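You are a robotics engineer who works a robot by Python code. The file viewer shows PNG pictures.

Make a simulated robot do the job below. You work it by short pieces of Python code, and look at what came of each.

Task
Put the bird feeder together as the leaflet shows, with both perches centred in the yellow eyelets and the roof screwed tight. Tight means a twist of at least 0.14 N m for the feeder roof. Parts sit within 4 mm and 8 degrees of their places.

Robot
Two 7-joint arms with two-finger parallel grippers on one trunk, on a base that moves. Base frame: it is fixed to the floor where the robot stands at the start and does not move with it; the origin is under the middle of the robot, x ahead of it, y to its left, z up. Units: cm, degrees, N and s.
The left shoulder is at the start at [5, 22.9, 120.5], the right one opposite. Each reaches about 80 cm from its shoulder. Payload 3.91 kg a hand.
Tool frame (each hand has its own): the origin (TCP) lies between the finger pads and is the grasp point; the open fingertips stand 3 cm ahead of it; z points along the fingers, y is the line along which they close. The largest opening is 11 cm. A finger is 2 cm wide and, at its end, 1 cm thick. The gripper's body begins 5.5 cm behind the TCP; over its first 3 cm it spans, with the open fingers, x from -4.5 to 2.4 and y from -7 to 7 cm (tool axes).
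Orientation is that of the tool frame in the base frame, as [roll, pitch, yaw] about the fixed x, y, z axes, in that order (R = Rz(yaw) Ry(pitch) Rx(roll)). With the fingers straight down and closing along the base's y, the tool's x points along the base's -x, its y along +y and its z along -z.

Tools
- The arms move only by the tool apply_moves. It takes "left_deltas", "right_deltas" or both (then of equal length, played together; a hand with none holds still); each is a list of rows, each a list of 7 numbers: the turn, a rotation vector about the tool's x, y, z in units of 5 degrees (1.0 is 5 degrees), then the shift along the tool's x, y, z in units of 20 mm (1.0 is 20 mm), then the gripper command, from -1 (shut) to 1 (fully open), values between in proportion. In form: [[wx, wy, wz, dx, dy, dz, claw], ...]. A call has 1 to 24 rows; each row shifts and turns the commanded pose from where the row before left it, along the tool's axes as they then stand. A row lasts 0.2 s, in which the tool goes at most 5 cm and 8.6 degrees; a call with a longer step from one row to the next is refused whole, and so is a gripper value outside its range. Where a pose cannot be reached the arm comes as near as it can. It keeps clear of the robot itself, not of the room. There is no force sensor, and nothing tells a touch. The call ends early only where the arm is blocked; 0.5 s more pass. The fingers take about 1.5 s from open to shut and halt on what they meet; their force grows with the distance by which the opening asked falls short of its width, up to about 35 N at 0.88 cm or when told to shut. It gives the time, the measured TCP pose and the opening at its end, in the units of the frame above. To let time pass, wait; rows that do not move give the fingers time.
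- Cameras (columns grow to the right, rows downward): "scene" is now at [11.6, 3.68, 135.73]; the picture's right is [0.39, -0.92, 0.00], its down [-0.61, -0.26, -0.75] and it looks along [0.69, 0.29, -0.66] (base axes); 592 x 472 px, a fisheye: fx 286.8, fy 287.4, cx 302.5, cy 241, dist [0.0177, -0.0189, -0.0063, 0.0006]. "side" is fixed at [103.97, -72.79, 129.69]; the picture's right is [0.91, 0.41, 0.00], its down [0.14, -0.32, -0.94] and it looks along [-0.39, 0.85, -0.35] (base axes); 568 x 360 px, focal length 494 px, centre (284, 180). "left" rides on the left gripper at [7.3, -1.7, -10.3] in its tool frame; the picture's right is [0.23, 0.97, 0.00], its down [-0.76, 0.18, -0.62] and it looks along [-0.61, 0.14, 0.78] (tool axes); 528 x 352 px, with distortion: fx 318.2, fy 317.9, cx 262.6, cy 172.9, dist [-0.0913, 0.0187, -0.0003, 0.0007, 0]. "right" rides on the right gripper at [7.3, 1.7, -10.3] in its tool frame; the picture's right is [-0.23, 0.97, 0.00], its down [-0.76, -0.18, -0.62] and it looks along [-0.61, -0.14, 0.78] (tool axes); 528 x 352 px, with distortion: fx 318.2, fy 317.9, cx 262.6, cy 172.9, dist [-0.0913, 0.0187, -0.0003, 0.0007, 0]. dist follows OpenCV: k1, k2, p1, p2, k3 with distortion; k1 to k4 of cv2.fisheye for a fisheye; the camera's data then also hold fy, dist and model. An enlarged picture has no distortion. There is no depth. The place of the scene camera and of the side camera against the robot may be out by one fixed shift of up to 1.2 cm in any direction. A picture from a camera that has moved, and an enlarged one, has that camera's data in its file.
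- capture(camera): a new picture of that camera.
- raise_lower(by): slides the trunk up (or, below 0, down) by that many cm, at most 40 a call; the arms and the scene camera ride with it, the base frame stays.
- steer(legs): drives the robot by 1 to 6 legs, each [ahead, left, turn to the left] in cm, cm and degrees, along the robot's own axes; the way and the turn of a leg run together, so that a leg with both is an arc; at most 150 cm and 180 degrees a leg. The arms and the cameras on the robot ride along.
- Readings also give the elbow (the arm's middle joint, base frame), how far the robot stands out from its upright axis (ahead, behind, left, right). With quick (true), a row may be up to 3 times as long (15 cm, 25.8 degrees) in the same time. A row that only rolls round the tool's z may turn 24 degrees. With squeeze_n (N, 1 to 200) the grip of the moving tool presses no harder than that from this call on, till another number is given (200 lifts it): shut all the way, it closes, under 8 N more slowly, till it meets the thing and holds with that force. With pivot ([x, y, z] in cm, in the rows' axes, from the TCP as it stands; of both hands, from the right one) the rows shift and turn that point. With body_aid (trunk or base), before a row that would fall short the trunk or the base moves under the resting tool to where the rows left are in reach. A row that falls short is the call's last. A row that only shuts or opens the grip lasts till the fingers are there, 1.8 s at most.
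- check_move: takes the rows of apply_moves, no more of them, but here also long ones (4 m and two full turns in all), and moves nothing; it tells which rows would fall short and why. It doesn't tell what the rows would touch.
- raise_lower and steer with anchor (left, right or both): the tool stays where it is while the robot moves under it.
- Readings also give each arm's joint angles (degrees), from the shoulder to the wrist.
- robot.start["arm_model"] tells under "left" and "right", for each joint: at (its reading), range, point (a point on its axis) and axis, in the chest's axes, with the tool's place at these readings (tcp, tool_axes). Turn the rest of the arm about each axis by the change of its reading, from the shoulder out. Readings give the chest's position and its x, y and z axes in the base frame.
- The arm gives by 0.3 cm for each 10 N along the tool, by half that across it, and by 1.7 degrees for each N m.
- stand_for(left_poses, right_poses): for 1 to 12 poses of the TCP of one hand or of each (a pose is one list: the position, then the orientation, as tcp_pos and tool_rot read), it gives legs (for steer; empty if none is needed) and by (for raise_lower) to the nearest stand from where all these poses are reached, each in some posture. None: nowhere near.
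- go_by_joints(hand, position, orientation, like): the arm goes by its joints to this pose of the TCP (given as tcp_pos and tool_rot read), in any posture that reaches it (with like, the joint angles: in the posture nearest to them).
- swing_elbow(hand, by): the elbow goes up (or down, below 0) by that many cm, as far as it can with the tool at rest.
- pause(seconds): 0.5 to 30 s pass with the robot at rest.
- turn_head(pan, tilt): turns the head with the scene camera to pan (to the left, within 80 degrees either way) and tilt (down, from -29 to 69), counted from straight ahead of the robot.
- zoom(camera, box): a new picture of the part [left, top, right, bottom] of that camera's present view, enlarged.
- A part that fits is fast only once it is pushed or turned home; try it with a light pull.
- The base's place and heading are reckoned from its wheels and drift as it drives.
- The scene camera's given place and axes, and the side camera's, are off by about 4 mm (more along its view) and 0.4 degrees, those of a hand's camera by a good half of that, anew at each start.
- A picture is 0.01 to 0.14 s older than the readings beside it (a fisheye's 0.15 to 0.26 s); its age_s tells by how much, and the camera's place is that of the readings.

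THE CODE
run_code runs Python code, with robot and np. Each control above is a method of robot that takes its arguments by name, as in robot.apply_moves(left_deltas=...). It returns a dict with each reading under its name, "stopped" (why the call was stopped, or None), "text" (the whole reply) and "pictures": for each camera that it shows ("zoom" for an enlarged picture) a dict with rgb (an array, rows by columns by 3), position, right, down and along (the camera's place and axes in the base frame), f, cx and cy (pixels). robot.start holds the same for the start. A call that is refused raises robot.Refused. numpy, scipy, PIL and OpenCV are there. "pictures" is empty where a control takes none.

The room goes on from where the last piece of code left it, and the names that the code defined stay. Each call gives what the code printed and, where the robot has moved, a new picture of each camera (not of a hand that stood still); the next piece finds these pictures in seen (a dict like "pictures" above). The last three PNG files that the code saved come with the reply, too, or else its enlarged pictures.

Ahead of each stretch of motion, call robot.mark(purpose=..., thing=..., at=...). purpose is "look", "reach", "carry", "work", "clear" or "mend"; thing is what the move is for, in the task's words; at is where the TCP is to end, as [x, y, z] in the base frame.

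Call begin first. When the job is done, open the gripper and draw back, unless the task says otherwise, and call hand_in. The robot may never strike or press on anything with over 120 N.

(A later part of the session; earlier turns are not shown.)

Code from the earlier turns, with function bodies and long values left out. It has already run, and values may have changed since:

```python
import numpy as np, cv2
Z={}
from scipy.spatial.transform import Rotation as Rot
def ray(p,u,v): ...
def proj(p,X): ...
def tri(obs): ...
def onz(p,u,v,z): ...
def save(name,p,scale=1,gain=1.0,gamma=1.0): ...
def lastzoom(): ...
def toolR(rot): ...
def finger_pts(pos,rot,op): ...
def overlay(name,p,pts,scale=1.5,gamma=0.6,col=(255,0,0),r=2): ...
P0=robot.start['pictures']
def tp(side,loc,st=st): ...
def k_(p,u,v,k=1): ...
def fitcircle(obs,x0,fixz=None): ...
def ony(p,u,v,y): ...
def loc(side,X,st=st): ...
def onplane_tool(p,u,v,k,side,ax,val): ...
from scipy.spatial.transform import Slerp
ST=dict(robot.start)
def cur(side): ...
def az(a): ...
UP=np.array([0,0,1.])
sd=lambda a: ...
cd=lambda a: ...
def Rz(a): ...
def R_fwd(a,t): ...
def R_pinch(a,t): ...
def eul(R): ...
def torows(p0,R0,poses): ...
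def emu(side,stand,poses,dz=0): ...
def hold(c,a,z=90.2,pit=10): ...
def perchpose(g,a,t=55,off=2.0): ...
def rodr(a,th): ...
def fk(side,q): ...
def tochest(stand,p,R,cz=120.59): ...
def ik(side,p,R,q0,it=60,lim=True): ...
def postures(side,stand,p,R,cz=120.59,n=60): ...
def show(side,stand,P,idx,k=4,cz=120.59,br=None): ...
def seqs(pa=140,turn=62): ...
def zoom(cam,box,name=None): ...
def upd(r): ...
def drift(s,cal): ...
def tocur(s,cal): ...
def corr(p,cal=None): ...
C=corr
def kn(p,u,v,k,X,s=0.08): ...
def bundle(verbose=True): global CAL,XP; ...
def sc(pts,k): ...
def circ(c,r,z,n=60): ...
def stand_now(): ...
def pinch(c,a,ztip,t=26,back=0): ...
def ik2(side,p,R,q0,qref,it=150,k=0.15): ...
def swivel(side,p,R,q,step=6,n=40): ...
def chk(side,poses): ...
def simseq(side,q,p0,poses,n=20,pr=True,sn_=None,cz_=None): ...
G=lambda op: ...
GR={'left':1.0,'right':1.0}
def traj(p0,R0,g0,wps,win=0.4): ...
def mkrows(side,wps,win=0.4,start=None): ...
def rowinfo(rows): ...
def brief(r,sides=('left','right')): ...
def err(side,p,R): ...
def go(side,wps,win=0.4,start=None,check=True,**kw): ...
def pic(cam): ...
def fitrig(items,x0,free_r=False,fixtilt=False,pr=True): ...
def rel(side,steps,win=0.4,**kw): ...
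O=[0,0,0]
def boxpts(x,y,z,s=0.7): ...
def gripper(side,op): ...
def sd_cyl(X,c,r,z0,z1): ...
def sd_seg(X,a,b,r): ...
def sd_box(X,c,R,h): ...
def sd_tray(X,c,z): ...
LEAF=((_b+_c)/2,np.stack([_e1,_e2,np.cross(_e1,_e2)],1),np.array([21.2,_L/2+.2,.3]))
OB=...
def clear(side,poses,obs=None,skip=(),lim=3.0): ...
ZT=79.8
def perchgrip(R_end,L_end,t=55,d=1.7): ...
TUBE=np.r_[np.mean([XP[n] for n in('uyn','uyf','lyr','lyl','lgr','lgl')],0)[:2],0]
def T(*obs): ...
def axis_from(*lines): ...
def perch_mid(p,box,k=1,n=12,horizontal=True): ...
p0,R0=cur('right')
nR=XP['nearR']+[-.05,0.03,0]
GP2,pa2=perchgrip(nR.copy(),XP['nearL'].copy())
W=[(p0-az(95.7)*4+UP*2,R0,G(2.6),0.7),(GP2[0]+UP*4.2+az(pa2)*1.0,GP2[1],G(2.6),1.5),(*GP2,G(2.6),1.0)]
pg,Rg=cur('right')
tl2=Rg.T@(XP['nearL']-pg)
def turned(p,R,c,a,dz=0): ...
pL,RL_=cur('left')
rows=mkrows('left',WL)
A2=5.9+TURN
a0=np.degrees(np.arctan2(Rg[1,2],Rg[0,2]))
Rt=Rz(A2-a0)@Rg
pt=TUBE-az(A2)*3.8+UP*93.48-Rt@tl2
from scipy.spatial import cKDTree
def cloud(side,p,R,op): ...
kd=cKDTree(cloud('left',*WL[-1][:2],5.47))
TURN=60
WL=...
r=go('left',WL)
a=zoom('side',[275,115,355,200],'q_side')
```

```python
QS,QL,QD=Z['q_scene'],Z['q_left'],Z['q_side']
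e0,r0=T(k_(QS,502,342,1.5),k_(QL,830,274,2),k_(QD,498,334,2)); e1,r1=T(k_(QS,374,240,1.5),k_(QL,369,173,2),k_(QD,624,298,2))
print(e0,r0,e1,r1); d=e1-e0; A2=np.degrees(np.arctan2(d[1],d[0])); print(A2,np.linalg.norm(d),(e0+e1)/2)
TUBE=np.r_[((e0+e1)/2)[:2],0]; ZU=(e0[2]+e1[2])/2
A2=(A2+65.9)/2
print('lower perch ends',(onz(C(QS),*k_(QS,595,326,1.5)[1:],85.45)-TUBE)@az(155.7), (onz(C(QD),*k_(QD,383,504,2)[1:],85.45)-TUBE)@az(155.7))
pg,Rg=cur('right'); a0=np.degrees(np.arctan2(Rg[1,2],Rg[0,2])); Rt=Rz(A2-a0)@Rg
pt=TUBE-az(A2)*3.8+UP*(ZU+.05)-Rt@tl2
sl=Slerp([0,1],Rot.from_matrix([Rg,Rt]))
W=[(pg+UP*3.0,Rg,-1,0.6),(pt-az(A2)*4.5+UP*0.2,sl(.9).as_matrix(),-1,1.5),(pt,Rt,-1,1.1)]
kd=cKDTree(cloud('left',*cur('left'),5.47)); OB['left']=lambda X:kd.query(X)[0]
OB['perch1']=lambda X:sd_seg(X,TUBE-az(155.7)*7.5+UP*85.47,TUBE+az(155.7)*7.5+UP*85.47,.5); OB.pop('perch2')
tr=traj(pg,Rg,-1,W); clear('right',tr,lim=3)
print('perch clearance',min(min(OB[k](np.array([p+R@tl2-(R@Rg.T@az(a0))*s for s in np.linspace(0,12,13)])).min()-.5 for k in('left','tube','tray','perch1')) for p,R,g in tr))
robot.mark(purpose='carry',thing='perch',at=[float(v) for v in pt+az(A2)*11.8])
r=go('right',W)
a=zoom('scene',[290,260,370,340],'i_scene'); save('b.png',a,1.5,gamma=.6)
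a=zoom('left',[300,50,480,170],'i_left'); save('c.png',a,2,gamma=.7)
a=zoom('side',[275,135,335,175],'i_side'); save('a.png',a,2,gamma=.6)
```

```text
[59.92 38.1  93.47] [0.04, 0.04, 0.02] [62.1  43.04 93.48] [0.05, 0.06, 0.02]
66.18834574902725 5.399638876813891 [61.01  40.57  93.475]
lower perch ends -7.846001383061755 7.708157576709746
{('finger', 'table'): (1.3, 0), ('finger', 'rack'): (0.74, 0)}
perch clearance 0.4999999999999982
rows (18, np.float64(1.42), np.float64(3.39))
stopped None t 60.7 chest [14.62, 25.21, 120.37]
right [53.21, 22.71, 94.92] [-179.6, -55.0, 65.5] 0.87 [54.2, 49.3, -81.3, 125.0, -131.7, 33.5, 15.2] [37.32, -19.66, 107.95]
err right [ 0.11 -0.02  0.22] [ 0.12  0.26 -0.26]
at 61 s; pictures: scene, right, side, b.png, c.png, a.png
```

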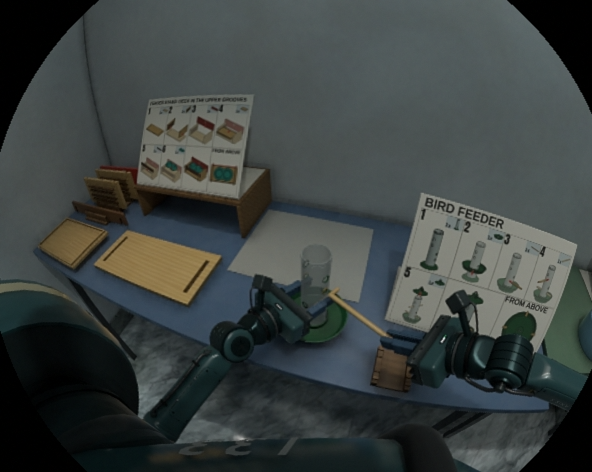

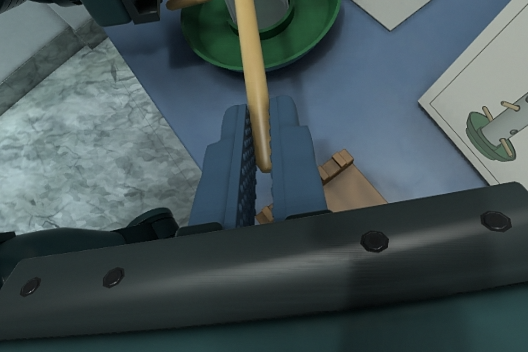

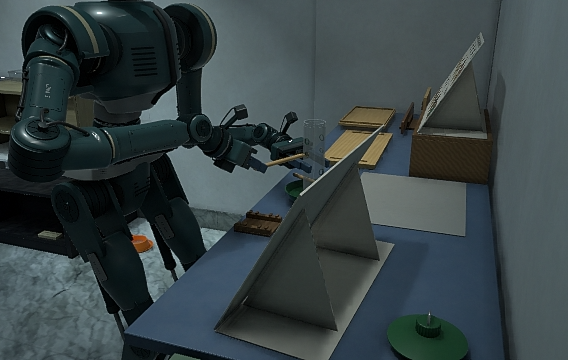

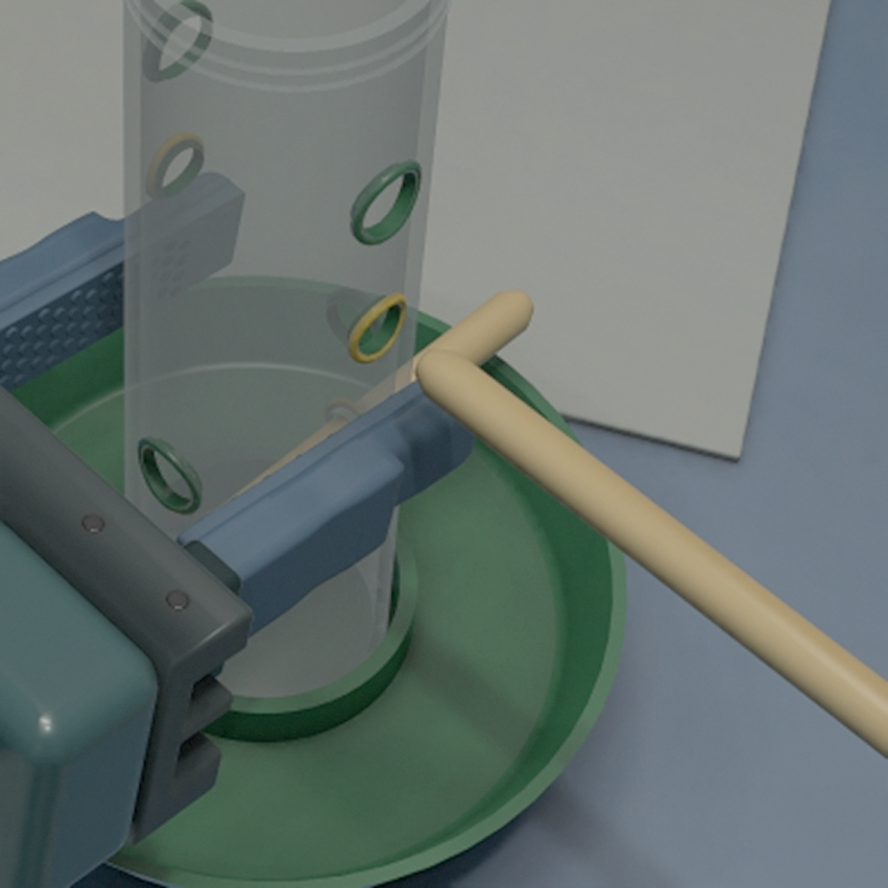

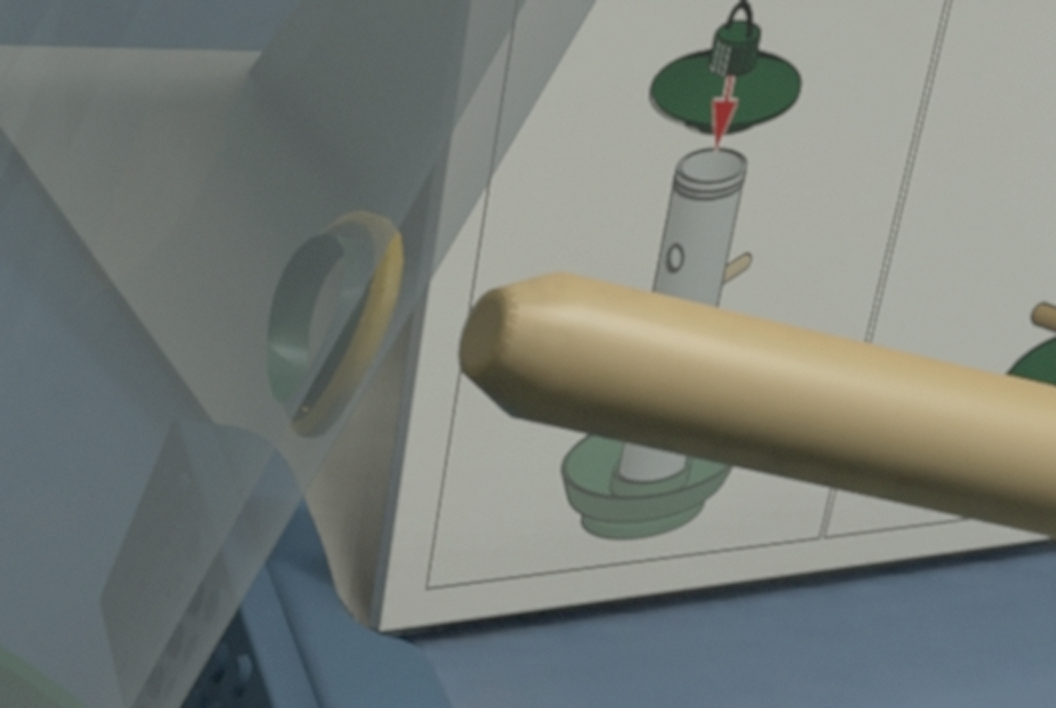

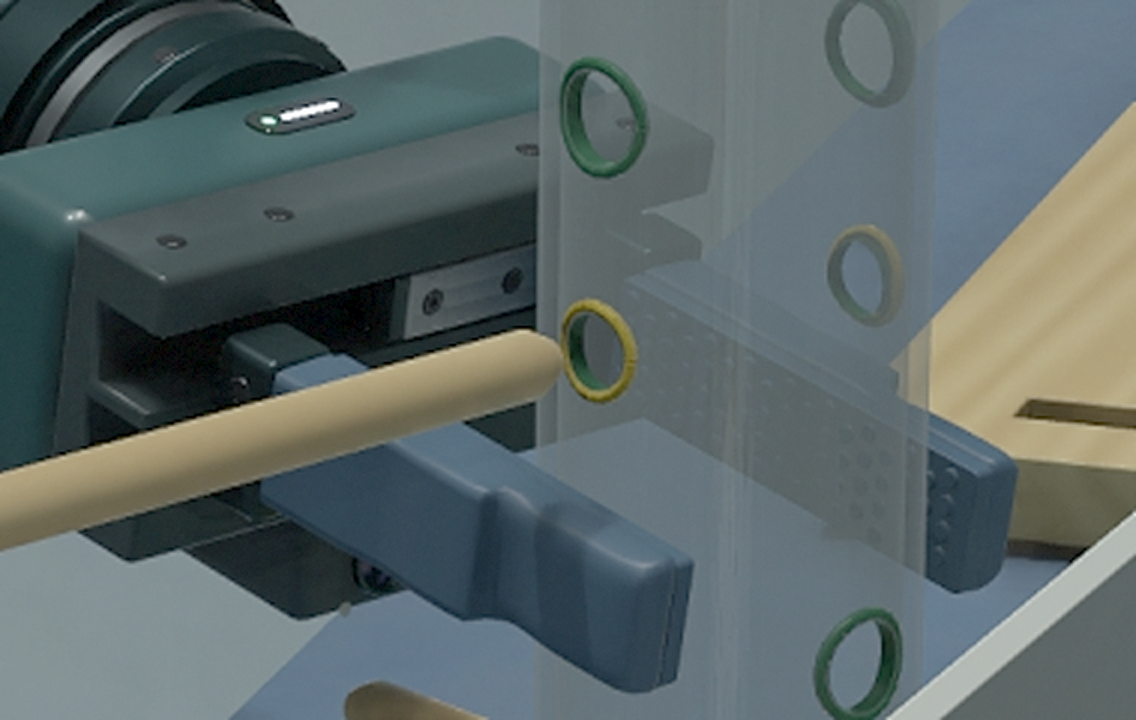

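```python
IS,IL,ID=Z['i_scene'],Z['i_left'],Z['i_side']
eye,e1_=T(k_(IL,348,323,2),k_(IS,377,327,1.5),k_(ID,599,350,2)); tip,e2_=T(k_(IL,488,338,2),k_(IS,428,365,1.5),k_(ID,547,361,2)); print(eye,e1_,tip,e2_)
md=perch_mid(ID,(2,320,500,570),2,8); ms=perch_mid(IS,(560,400,885,790),1.5,8); print(md*2,ms*1.5)
f=lambda m,k:(tuple(m[0,:2]*k+(k-1)/2),tuple(m[-1,:2]*k+(k-1)/2),k)
u,N,Dd=axis_from((IS,*f(ms,1.5)),(ID,*f(md,2))); u*=np.sign(u[1]); print('az',np.degrees(np.arctan2(u[1],u[0])),'el',np.degrees(np.arcsin(u[2])))
e_sd,_=T(k_(IS,377,327,1.5),k_(ID,599,350,2)); f_sd,_=T(k_(IS,175,167,1.5),k_(ID,867,275,2)); d=f_sd-e_sd; print(e_sd,f_sd,np.degrees(np.arctan2(d[1],d[0])))
for e_ in(e_sd,f_sd):
    X=np.linalg.solve(np.vstack([N,az(A2)]),np.r_[Dd,e_@az(A2)]); print('eyelet minus perch line: left',((e_-X)@az(A2+90)).round(2),'up',(e_-X)[2].round(2))
d=eye-tip; print('along',d@az(A2),'lateral(left+)',d@az(A2+90),'z',d[2])
```

```text
[59.93 38.11 93.46] [0.05, 0.03, 0.02] [59.58 37.06 93.48] [0.12, 0.14, 0.05]
[[  2. 510.  76.]
 [ 72. 489.  74.]
 [142. 469.  74.]
 [214. 449.  74.]
 [284. 431.  74.]
 [356. 411.  74.]
 [426. 390.  76.]
 [498. 370.  72.]] [[559.5  463.5   66.  ]
 [604.5  499.5   69.  ]
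 [651.   535.5   69.  ]
 [697.5  571.5   72.  ]
 [744.   607.5   72.  ]
 [790.5  643.5   72.  ]
 [837.   680.25  73.5 ]
 [883.5  716.25  73.5 ]]
az 66.33220045696136 el 0.18507567039622738
[59.92 38.13 93.43] [62.1  42.98 93.45] 65.79681984068172
eyelet minus perch line: left 0.02 up -0.12
eyelet minus perch line: left -0.03 up -0.12
along 1.101662977552731 lateral(left+) 0.10648325638167673 z -0.020000000000010232
at 61 s; pictures: none, as the robot has not moved
```

```python
u=az(66.0); dz=-0.11*UP
robot.mark(purpose='work',thing='perch',at=[float(v) for v in cur('right')[0]+u*11.8+dz])
r=rel('right',[(u*0.5+dz,O,-1,0.4),(u*2.0+dz,O,-1,0.8),(u*5.8+dz,O,-1,1.0),(u*7.6+dz,O,-1,0.9),(u*11.8+dz,O,-1,1.2)])
print('left',r['left_tcp_pos'],r['left_tool_rot'])
a=zoom('scene',[270,250,380,350],'i_scene'); save('b.png',a,1.5,gamma=.6)
a=zoom('right',[130,0,400,180],'i_right'); save('c.png',a,2,gamma=.7)
a=zoom('side',[275,135,355,185],'i_side'); save('a.png',a,2,gamma=.6)
```

```text
rows (24, np.float64(0.74), np.float64(0.0))
stopped None t 65.9 chest [14.38, 25.33, 120.4]
right [57.84, 33.49, 94.7] [-179.6, -55.0, 65.5] 0.87 [56.2, 26.2, -80.1, 107.4, -135.1, 39.5, 18.3] [43.38, -9.93, 104.7]
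err right [-0.17  0.   -0.11] [0. 0. 0.]
left [60.2, 40.98, 90.56] [-179.6, -80.1, -24.8]
at 66 s; pictures: scene, right, side, b.png, c.png, a.png
```

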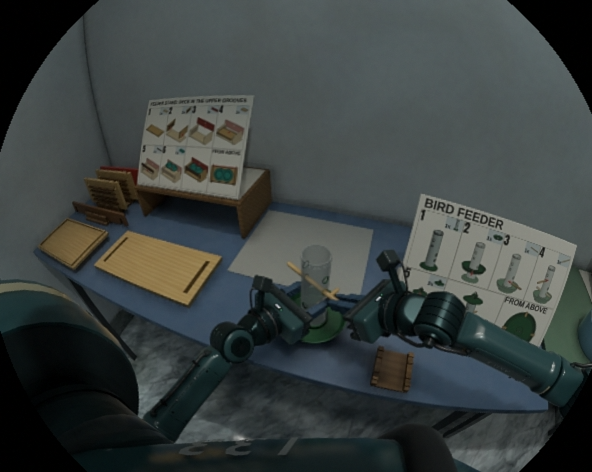

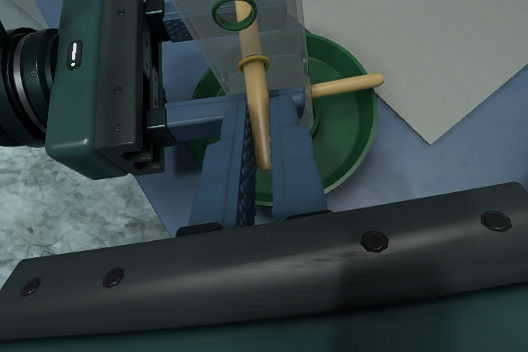

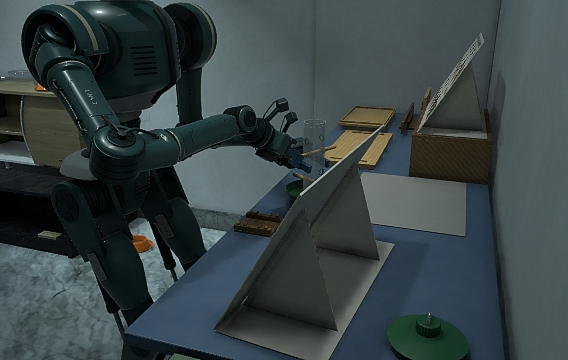

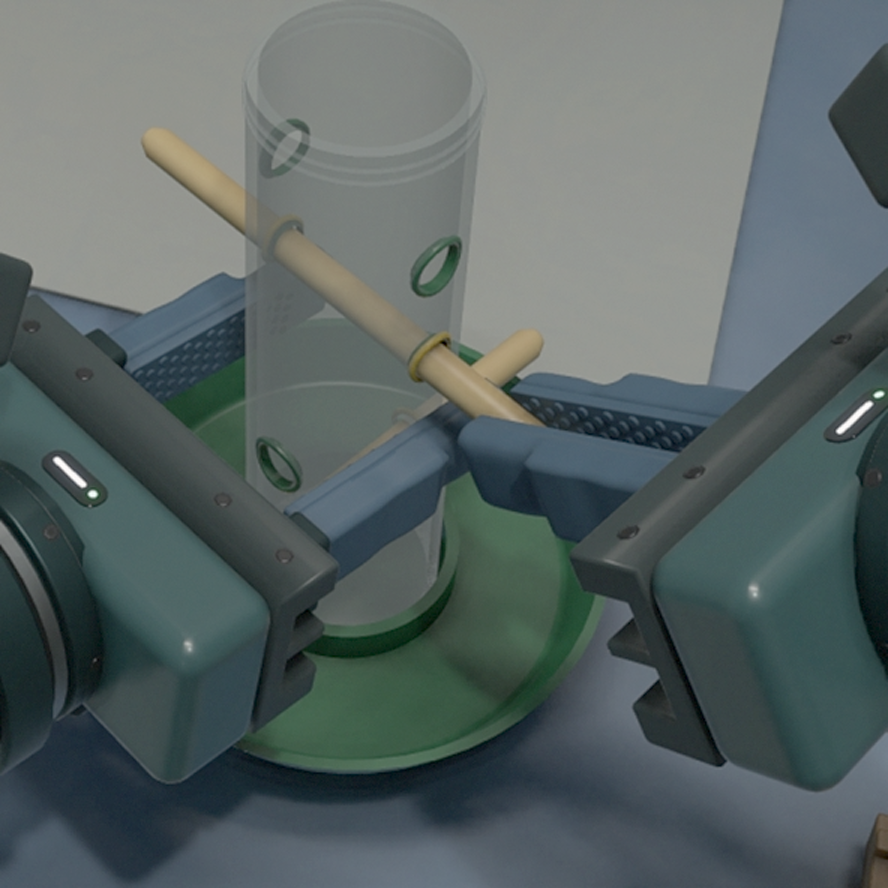

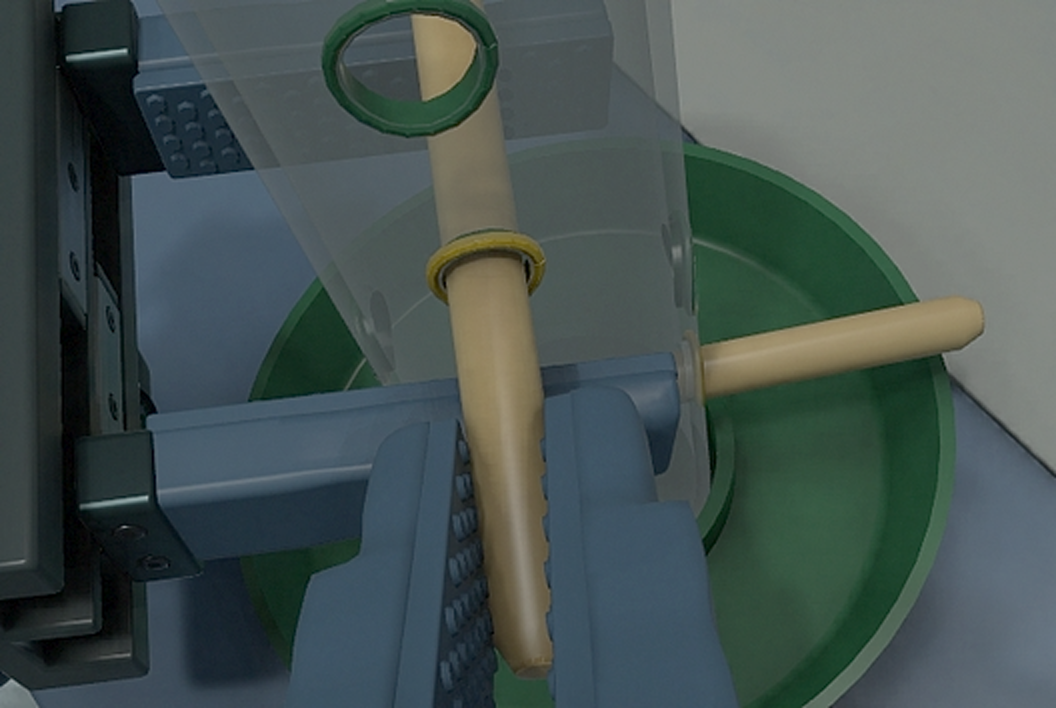

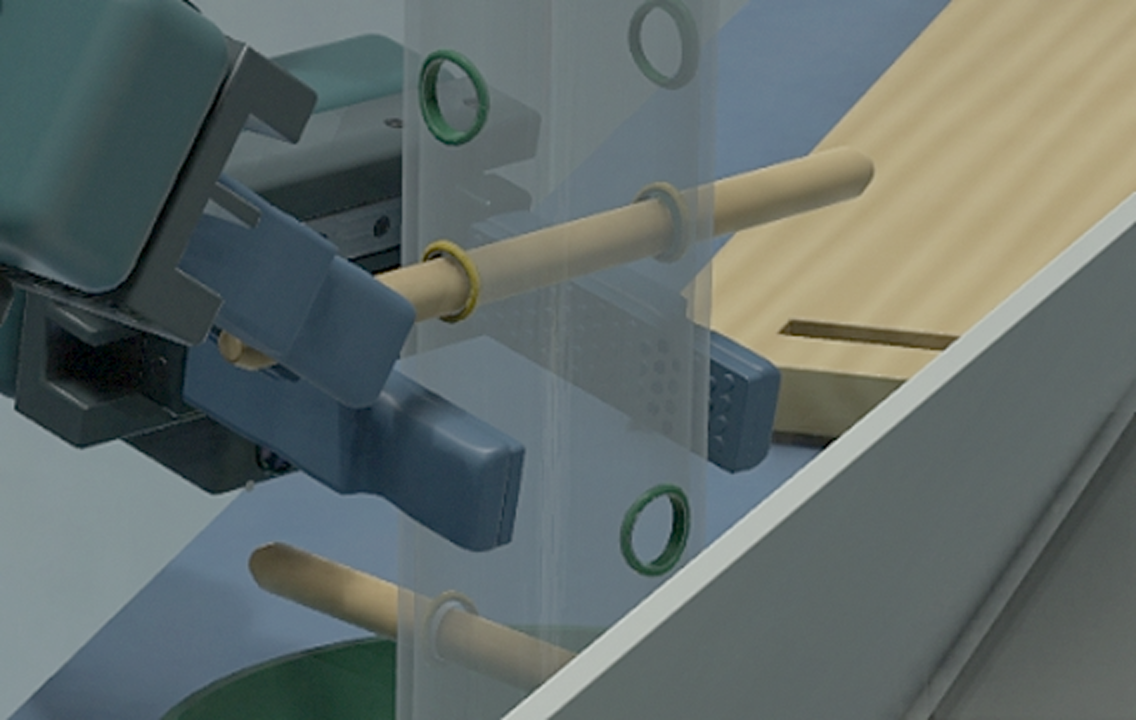

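```python
IS,ID,IR=Z['i_scene'],Z['i_side'],Z['i_right']
def along(p,u,v,k,a,z,c=None):
    c=TUBE if c is None else c
    o,d=ray(C(p),*k_(p,u,v,k)[1:]); b=np.array([c[0],c[1],z]); s=np.linalg.lstsq(np.stack([az(a),-d],1),o-b,rcond=None)[0]; return round(float(s[0]),2)
print('upper side',[along(ID,u,v,2,66,ZU) for u,v in[(229,346),(450,281),(663,221),(863,167)]])
print('upper scene',[along(IS,u,v,1.5,66,ZU) for u,v in[(431,358),(281,236),(149,136)]])
print('upper right',[along(IR,u,v,2,66,ZU) for u,v in[(534,669),(486,270)]])
print('lower side',[along(ID,u,v,2,155.7,85.45) for u,v in[(259,562),(451,622)]],'right',[along(IR,u,v,2,155.7,85.45) for u,v in[(983,319),(695,370)]],'scene',along(IS,537,338,1.5,155.7,85.45))
```

```text
upper side [-8.02, -2.7, 2.69, 8.01]
upper scene [-2.75, 2.73, 7.94]
upper right [-7.8, -2.59]
lower side [7.93, 2.7] right [-7.79, -2.5] scene -7.87
at 66 s; pictures: none, as the robot has not moved
```

```python
RF=zoom('side',[375,295,480,360],'roof_side2'); save('a.png',RF,2,gamma=.55)
D=C(P0['side']); S=C(P0['scene'])
print('edge',[onz(S,u/2,v/2,ZT) for u,v in[(300,515),(500,588),(700,641),(941,686)]],[onz(D,u/2,v/2,ZT) for u,v in[(250,666),(400,520),(560,366)]])
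o,d=ray(C(Z['leaf_side']),541/2,246/2); print('leaf TR',o+d*(106.4-o[2])/d[2],XP['leafTL'])
LEAF=(LEAF[0]+np.array([-.2,0,.25]),LEAF[1],LEAF[2])
edge=lambda y:53.25-(y+22.84)*0.0915
def thigh_clear(b):
    t=np.linspace(0,2*np.pi,36); pts=[]
    for sy in(-1,1):
        for cx,cy in((5,10),(5,15)):
            pts.append(np.stack([cx+5*np.cos(t),sy*cy+5*np.sin(t),0*t],1))
    X=np.vstack(pts)@Rz(b[2]).T+[b[0],b[1],0]; return float((edge(X[:,1])-X[:,0]).min())
def armclear(q,b,cz=120.5):
    x,R,P,A=fk('right',q); W_=lambda X:Rz(b[2])@X+[b[0],b[1],cz]; s,e,w=W_(P[1]),W_(P[3]),W_(P[5])
    t=np.linspace(0,1,20)[:,None]
    return min(sd_box(e+(w-e)*t,*LEAF).min()-4.3,sd_box(s+(e-s)*t,*LEAF).min()-5.5),e
ROOF=np.array([98.05,-5.2,0])
for b in[(35,16,5),(32,16,18),(30,16,28),(29,12,35),(27.5,14,42)]:
    pose=(ROOF+UP*85.5,R_fwd(110,0)); pc,Rc=tochest(b,*pose,120.5)
    q,e=ik2('right',pc,Rc,[85,55,-110,45,-70,65,-95],[85,55,-110,45,-70,65,-95])
    sw=swivel('right',pc,Rc,q,step=10,n=15); best=sorted([(armclear(qq,b)[0],tuple(qq.round(0))) for qq in sw+[q]])[::-1]
    print(b,'thigh',round(thigh_clear(b),1),'e',round(e,2),[(round(c,1),np.array(qq)) for c,qq in best[:7:3]])
```

```text
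edge [array([46.25, 69.03, 79.8 ]), array([47.9 , 32.93, 79.8 ]), array([50.11,  7.43, 79.8 ]), array([ 53.26, -22.97,  79.8 ])] [array([ 53.28, -23.01,  79.8 ]), array([51.06,  1.96, 79.8 ]), array([47.04, 49.69, 79.8 ])]
leaf TR [ 81.44745381 -17.60480673 106.4       ] [ 81.92741383  24.5937582  106.38465141]
(35, 16, 5) thigh 4.6 e 0.0 [(np.float64(2.3), array([  91.,   16., -147.,   42.,  -41.,   57.,  -94.])), (np.float64(1.6), array([  88.,   19., -133.,   42.,  -56.,   61.,  -90.])), (np.float64(0.2), array([  82.,   23., -113.,   42.,  -75.,   67.,  -87.]))]
(32, 16, 18) thigh 4.5 e 0.0 [(np.float64(3.3), array([  95.,   34., -147.,   52.,  -47.,   54.,  -91.])), (np.float64(2.1), array([  89.,   40., -128.,   52.,  -64.,   60.,  -86.])), (np.float64(0.4), array([  80.,   43., -107.,   52.,  -81.,   67.,  -84.]))]
(30, 16, 28) thigh 4.2 e 0.0 [(np.float64(3.7), array([  98.,   50., -147.,   58.,  -52.,   53.,  -90.])), (np.float64(2.6), array([  91.,   54., -130.,   58.,  -66.,   58.,  -86.])), (np.float64(1.0), array([  80.,   58., -107.,   58.,  -80.,   65.,  -83.]))]
(29, 12, 35) thigh 4.2 e 0.0 [(np.float64(4.1), array([ 100.,   57., -147.,   62.,  -57.,   52.,  -84.])), (np.float64(3.1), array([  93.,   61., -131.,   62.,  -69.,   58.,  -81.])), (np.float64(1.5), array([  80.,   65., -108.,   62.,  -81.,   64.,  -79.]))]
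(27.5, 14, 42) thigh 4.3 e 0.0 [(np.float64(3.6), array([ 103.,   70., -147.,   63.,  -61.,   54.,  -87.])), (np.float64(2.7), array([  93.,   73., -130.,   63.,  -70.,   58.,  -85.])), (np.float64(1.7), array([  78.,   76., -107.,   63.,  -78.,   63.,  -83.]))]
at 66 s; pictures: a.png
```

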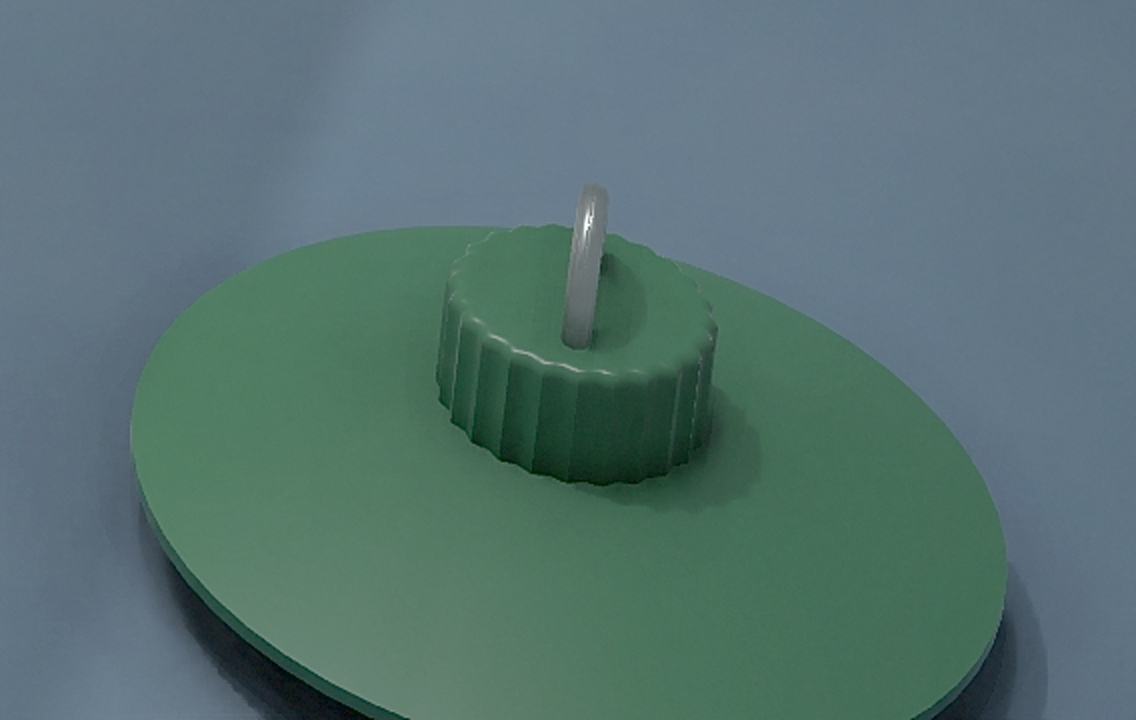

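```python
B=(29.5,14,30); print(thigh_clear(B))
ROOF=np.array([98.1,-6,0]); RY=165
grasp=(ROOF+UP*86.3,R_fwd(RY,0)); ride=(np.array([96,-5,116.]),R_fwd(RY,0))
ref=[96,52,-140,60,-58,54,-140]
qg,e=ik2('right',*tochest(B,*grasp,120.5),ref,ref); print(qg.round(0),e,armclear(qg,B))
qr=simseq('right',qg,grasp,[(ROOF+UP*95,grasp[1]),(ROOF+UP*105,grasp[1]),ride],sn_=B,cz_=120.5)
print('then to tube'); simseq('right',qr,ride,[(np.array([78,18,116.]),R_fwd(RY+30,0)),(TUBE+UP*112,R_fwd(RY+65,0)),(TUBE+UP*107.5,R_fwd(RY+65,0))],sn_=B,cz_=120.5)
sn,cz=stand_now(); pc,Rc=tochest(B,*ride,120.5); rideA=(Rz(sn[2])@pc+[sn[0],sn[1],cz],Rz(sn[2])@Rc); print(rideA[0],eul(rideA[1]))
p0,R0=cur('right'); wd=(p0-az(66)*5+UP*5,R0)
qw=simseq('right',ST['right_joint angles'],(p0,R0),[wd])
for s in np.linspace(0,1,9):
    q=qw+(qr-qw)*s; x,R,P,A=fk('right',q); X=Rz(sn[2])@x+[sn[0],sn[1],cz]; print(X.round(1),R[:,2].round(2),(P[3]+[sn[0],sn[1],cz]).round(0),round(armclear(q,sn)[0],1),end=' '); clear('right',[(X,R,G(2.6))],lim=10)
print('rows alternative'); simseq('right',qw,wd,[rideA],n=40); print(chk('right',[wd,rideA]))
print('left during drive'); ql=np.array(ST['left_joint angles']); pl_,Rl_=cur('left')
for s in np.linspace(0,1,21)[1:]:
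    b=np.array(sn)+(np.array(B)-np.array(sn))*s; ql,e=ik2('left',*tochest(b,pl_,Rl_,120.5),ql,ql,it=8,k=0)
    if round(s*20)%5==0: print(ql.round(0),round(e,2),fk('left',ql)[2][3].round(0))
```

```text
4.50148318368192
[  97.   54. -141.   59.  -59.   56. -141.] 1.8530882788785386e-14 (np.float64(3.884328667083854), array([ 74.21994175, -14.58380699, 121.42504427]))
    [ 112.   58. -143.   66.  -63.   65. -138.] 0.0 [ 73. -17. 126.]
    [ 126.   58. -143.   67.  -65.   78. -137.] 0.0 [ 71. -18. 129.]
    [ 139.   56. -142.   68.  -64.   92. -135.] 0.0 [ 69. -19. 133.]
then to tube
    [ 139.   39. -129.  102.  -55.   81. -118.] 0.0 [ 69. -11. 139.]
    [ 125.   -1. -112.   85.  -51.   75. -127.] 0.0 [ 66.  12. 138.]
    [ 122.   -2. -115.   87.  -54.   69. -125.] 0.0 [ 67.  13. 136.]
[ 62.38386546 -24.45834101 115.9       ] [180.    0.  134.9]
    [  60.   36.  -77.  120. -129.   44.   20.] 0.0 [ 42. -14. 108.]
[55.8 28.9 99.7] [ 0.33  0.75 -0.57] [ 42. -14. 108.] 25.7 {('finger', 'tube'): (6.93, 0), ('finger', 'left'): (7.16, 0)}
[59.9 23.5 96.5] [ 0.35  0.56 -0.75] [ 43. -15. 112.] 22.4 {}
[63.8 16.5 95.2] [ 0.35  0.34 -0.87] [ 44. -16. 116.] 19.5 {('finger', 'leaflet'): (5.98, 0), ('finger', 'rack'): (9.54, 0), ('body', 'leaflet'): (9.79, 0)}
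[66.8  8.6 96.1] [ 0.32  0.14 -0.94] [ 43. -18. 120.] 17.3 {('finger', 'leaflet'): (3.6, 0), ('body', 'leaflet'): (7.54, 0)}
[68.6  0.5 98.6] [ 0.26 -0.02 -0.97] [ 42. -19. 123.] 16.2 {('finger', 'leaflet'): (3.2, 0), ('body', 'leaflet'): (6.7, 0)}
[ 68.9  -7.2 102.4] [ 0.18 -0.12 -0.98] [ 40. -20. 127.] 17.0 {('finger', 'leaflet'): (4.72, 0), ('body', 'leaflet'): (7.45, 0)}
[ 67.8 -14.  106.9] [ 0.09 -0.15 -0.98] [ 38. -21. 129.] 19.9 {('finger', 'leaflet'): (7.85, 0), ('body', 'leaflet'): (9.88, 0)}
[ 65.5 -19.8 111.5] [ 0.03 -0.1  -0.99] [ 35. -22. 132.] 24.3 {}
[ 62.4 -24.5 115.9] [ 0. -0. -1.] [ 33. -23. 133.] 30.3 {}
rows alternative
    [  99.   63.  -75.   68.  -95.  113. -131.] 0.0 [ 35. -24. 123.]
every row is in reach
left during drive
[-14.  18. -13. 117.  49. -22. 145.] 0.0 [ -0.  32. -29.]
[-12.  25. -19. 117.  57. -20. 142.] 0.0 [  1.  36. -28.]
[ -8.  34. -26. 117.  69. -17. 136.] 0.0 [  3.  39. -26.]
[ -2.  40. -33. 115.  87. -17. 122.] 0.0 [  6.  42. -25.]
at 66 s; pictures: scene, side
```

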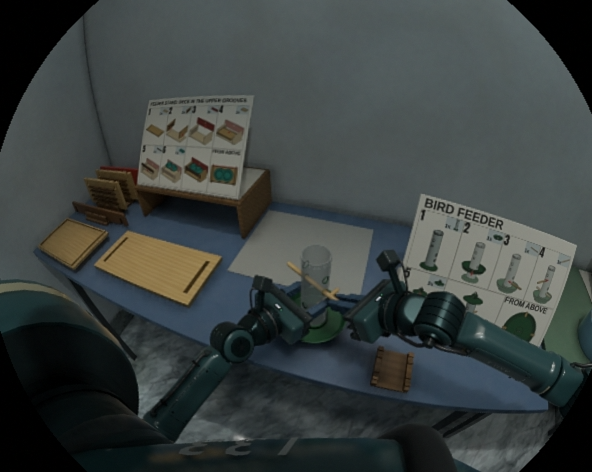

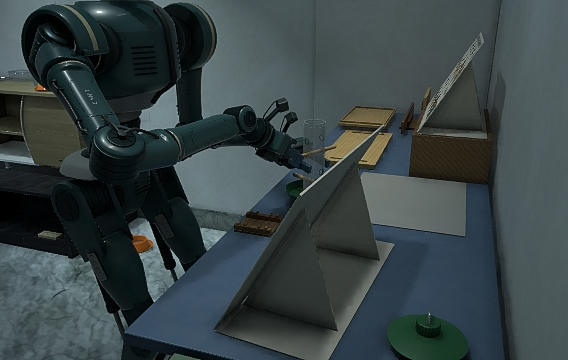

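```python
wd1=(p0-az(66)*3.2+UP*2.2,R0); wd2=(np.array([54.5,19,110.]),R_fwd(88,20))
qw=simseq('right',ST['right_joint angles'],(p0,R0),[wd1,wd2])
for s in np.linspace(0,1,7):
    q=qw+(qr-qw)*s; x,R,P,A=fk('right',q); X=Rz(sn[2])@x+[sn[0],sn[1],cz]; print(X.round(1),R[:,2].round(2),(P[3]+[sn[0],sn[1],cz]).round(0),round(armclear(q,sn)[0],1),end=' '); clear('right',[(X,R,G(6.5))],lim=14)
W=[(*wd1,G(2.6),0.6),(*wd2,G(6.5),1.4)]
OB['perch2']=lambda X:sd_seg(X,TUBE-az(66)*7.5+UP*93.45,TUBE+az(66)*7.5+UP*93.45,.5)
tr=traj(p0,R0,G(2.6),W); clear('right',tr,lim=5); print(robot.check_move(right_deltas=torows(p0,R0,tr))['text'])
```

```text
[  58.   33.  -79.  115. -133.   42.   19.] 0.0 [ 42. -13. 106.]
    [ 90.  38. -76. 113. -80.  84. -12.] 0.0 [ 45. -15. 121.]
[ 54.5  19.  110. ] [ 0.01  0.34 -0.94] [ 45. -15. 121.] 30.3 {}
[ 58.5  13.7 109.1] [ 0.02  0.21 -0.98] [ 44. -16. 124.] 27.2 {}
[ 61.9   7.1 109.3] [ 0.01  0.11 -0.99] [ 42. -18. 127.] 25.0 {('finger', 'leaflet'): (13.06, 0)}
[ 64.2  -0.4 110.4] [ 0.01  0.04 -1.  ] [ 40. -19. 129.] 24.2 {('finger', 'leaflet'): (11.51, 0)}
[ 65.2  -8.4 112.1] [-0.  0. -1.] [ 38. -20. 131.] 24.9 {('finger', 'leaflet'): (11.52, 0)}
[ 64.5 -16.6 114. ] [-0.01 -0.01 -1.  ] [ 35. -22. 132.] 26.8 {('finger', 'leaflet'): (13.06, 0)}
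[ 62.4 -24.5 115.9] [ 0. -0. -1.] [ 33. -23. 133.] 30.3 {}
{('finger', 'tube'): (2.29, 0), ('finger', 'left'): (1.8, 0), ('finger', 'perch2'): (0.78, 0)}
every row is in reach
at 66 s; pictures: scene, side
```

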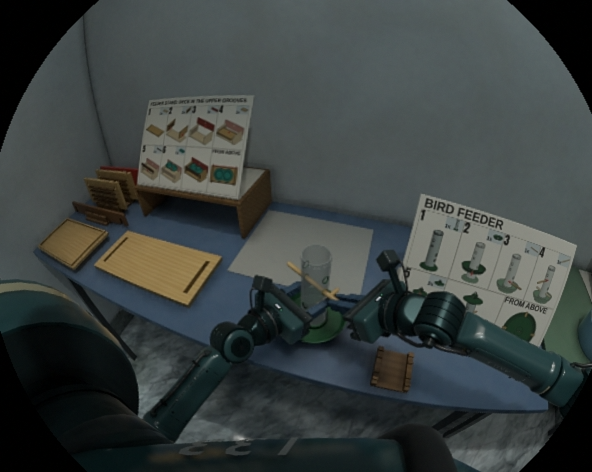

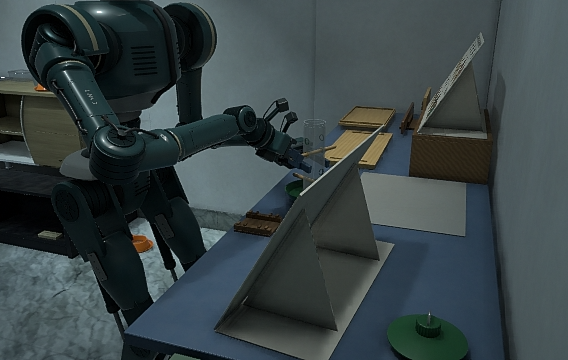

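```python
robot.mark(purpose='clear',thing='perch',at=[float(v) for v in wd2[0]])
r=upd(robot.apply_moves(right_deltas=[[0,0,0,0,0,0,G(2.6)]])); GR['right']=G(2.6)
r=go('right',W)
robot.mark(purpose='reach',thing='roof',at=[float(v) for v in grasp[0]])
r=upd(robot.go_by_joints(hand='right',position=[float(v) for v in rideA[0]],orientation=[float(v) for v in eul(rideA[1])],like=[float(v) for v in qr]))
print(r['text'])
a=zoom('scene',[255,240,375,365],'q_scene'); save('b.png',a,1.5,gamma=.6)
a=zoom('side',[275,115,355,200],'q_side'); save('a.png',a,2,gamma=.6)
```

```text
rows (12, np.float64(2.51), np.float64(5.9))
stopped None t 69.6 chest [14.38, 25.4, 120.5]
right [54.26, 19.06, 110.05] [179.6, -20.1, 88.2] 6.51 [89.6, 38.2, -75.5, 113.7, -80.6, 83.3, -12.0] [44.78, -15.5, 120.94]
err right [-0.24  0.06  0.05] [ 0.09 -0.38  0.06]
time_s: 72.5
left_tcp_pos: [60.19, 40.98, 90.56]
left_tool_rot: [-179.7, -80.2, -24.6]
left_opening: 5.47
left_joint angles: [-14.8, 11.8, -6.7, 116.5, 42.2, -23.6, 147.5]
left_elbow: [13.76, 54.06, 90.49]
right_tcp_pos: [62.37, -24.5, 115.9]
right_tool_rot: [179.8, 0.2, 134.8]
right_opening: 6.51
right_joint angles: [135.5, 58.5, -134.8, 68.4, -68.3, 94.4, -133.3]
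right_elbow: [32.57, -22.98, 131.95]
trunk travel left (down, up): [-42.5, 7.8]
robot x, y, heading: [14.31, 25.16, -0.1]
stands out: [53.8, 29.5, 34.4, 55.5]
chest position: [14.5, 25.35, 120.37]
chest axes: [[1.0, -0.0041, 0.0003], [0.0041, 1.0, 0.0001], [-0.0003, -0.0001, 1.0]]
head pan, tilt: [23.0, 41.1]
at 73 s; pictures: scene, right, side, b.png, a.png
```

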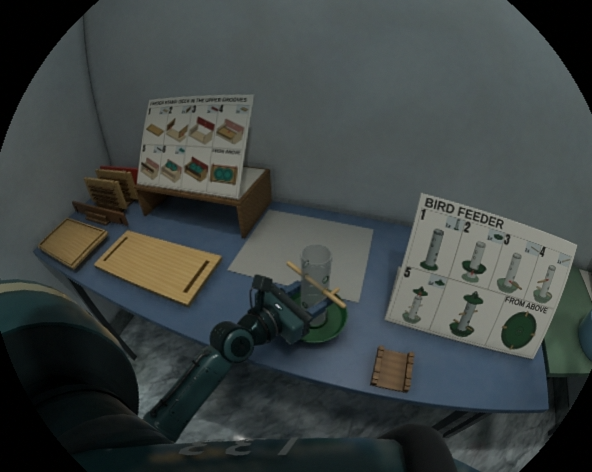

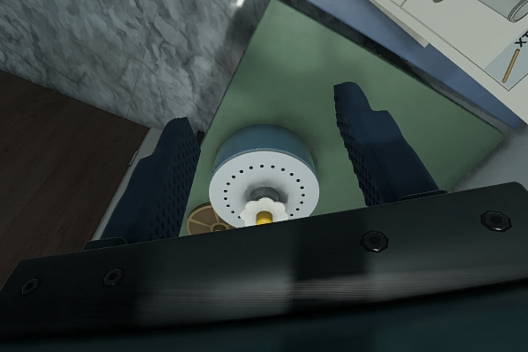

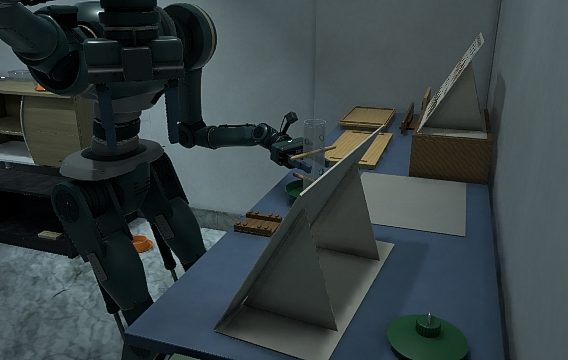

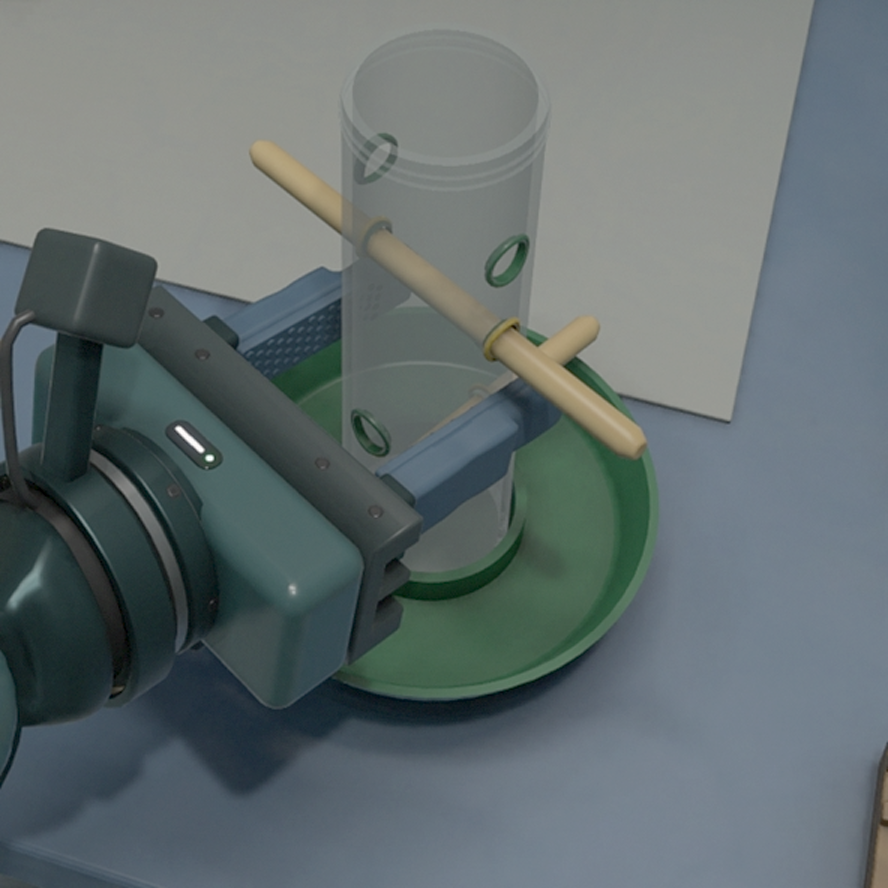

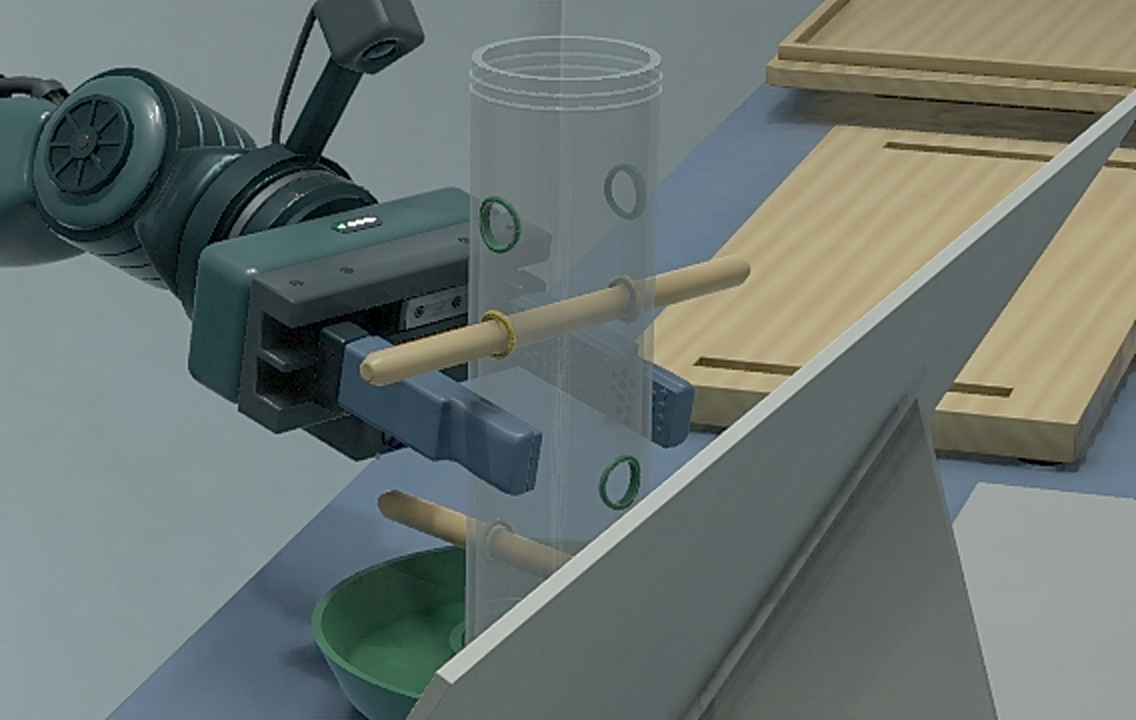

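```python
pL0,RL0=cur('left')
robot.mark(purpose='reach',thing='roof',at=[float(v) for v in grasp[0]])
r=rel('left',[(UP*0.7,O,-1,0.3)],win=0.3)
r=upd(robot.steer(legs=[[12.3,-12.9,30]],anchor='left')); print(r['text'])
STAND=2
```

```text
rows (3, np.float64(0.38), np.float64(0.0))
stopped None t 74.2 chest [14.56, 25.41, 120.36]
left [60.2, 40.86, 91.22] [-179.7, -80.0, -24.5] 5.47 [-14.8, 10.7, -6.0, 117.9, 40.9, -25.7, 148.1] [13.66, 53.58, 90.13]
err left [ 0.01 -0.12 -0.04] [0.08 0.18 0.1 ]
time_s: 79.0
left_tcp_pos: [60.18, 40.86, 91.24]
left_tool_rot: [-179.2, -79.6, -24.9]
left_opening: 5.47
left_joint angles: [-6.3, 34.2, -29.3, 118.9, 70.8, -20.8, 134.0]
left_elbow: [13.25, 52.5, 94.2]
right_tcp_pos: [95.87, -3.11, 115.77]
right_tool_rot: [180.0, 0.2, 164.5]
right_opening: 6.51
right_joint angles: [135.4, 58.6, -134.9, 68.6, -68.4, 94.2, -133.1]
right_elbow: [69.43, -17.17, 131.71]
trunk travel left (down, up): [-42.5, 7.8]
robot x, y, heading: [29.62, 16.47, 29.7]
stands out: [53.9, 29.5, 46.5, 55.5]
chest position: [29.47, 16.1, 120.4]
chest axes: [[0.869, 0.4948, -0.0006], [-0.4948, 0.869, 0.0002], [0.0006, 0.0001, 1.0]]
head pan, tilt: [23.0, 41.1]
at 79 s; pictures: scene, right, left, side
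```

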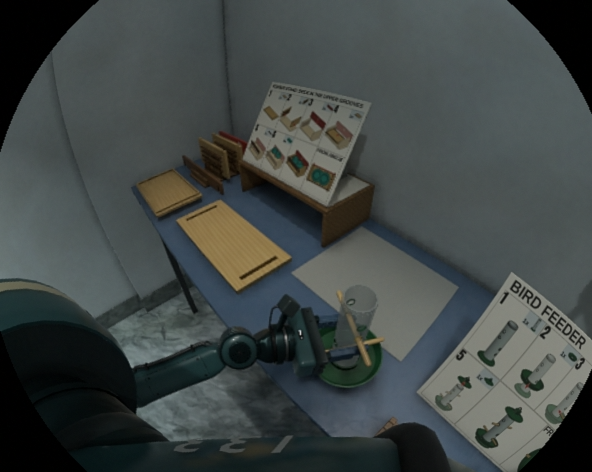

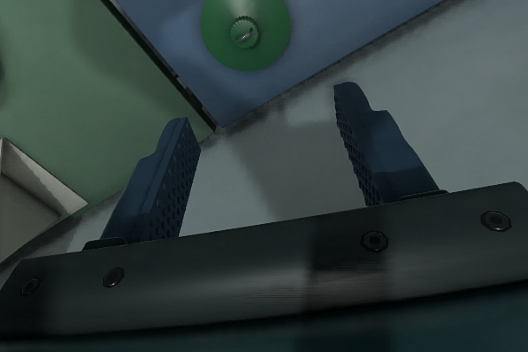

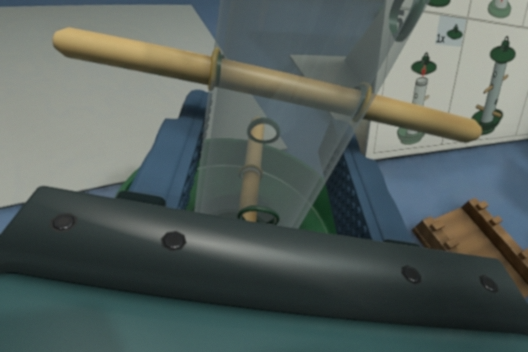

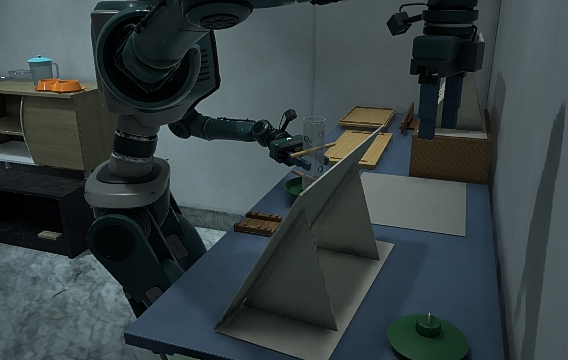

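```python
robot.mark(purpose='work',thing='tube',at=[60.18,40.86,90.55])
r=rel('left',[(UP*-0.7,O,-1,0.4)],win=0.3); brief(r,['right'])
a=zoom('right',[175,0,325,100],'roof_r'); save('a.png',a,2,gamma=.6)
a=zoom('side',[385,40,505,150],'f_side3'); overlay('b.png',C(a),finger_pts(ST['right_tcp_pos'],ST['right_tool_rot'],6.51),2,.6)
a=zoom('scene',[300,270,430,400],'t_scene'); overlay('c.png',C(a),np.vstack([XP['sheetNR'],XP['sheetNL'],circ(TUBE,2.77,101.5,24)]),1.5,.6)
```

```text
rows (4, np.float64(0.26), np.float64(0.0))
stopped None t 80.1 chest [29.43, 16.1, 120.4]
left [60.1, 40.95, 90.66] [-179.3, -79.6, -24.7] 5.47 [-6.0, 34.6, -30.2, 117.7, 73.1, -19.5, 131.6] [13.22, 52.68, 94.37]
err left [-0.08  0.09  0.12] [-0.02  0.01  0.1 ]
stopped None t 80.1 chest [29.43, 16.1, 120.4]
right [95.83, -3.12, 115.8] [180.0, 0.2, 164.5] 6.51 [135.4, 58.6, -134.9, 68.6, -68.4, 94.2, -133.1] [69.43, -17.17, 131.71]
at 80 s; pictures: scene, left, side, a.png, b.png, c.png
```

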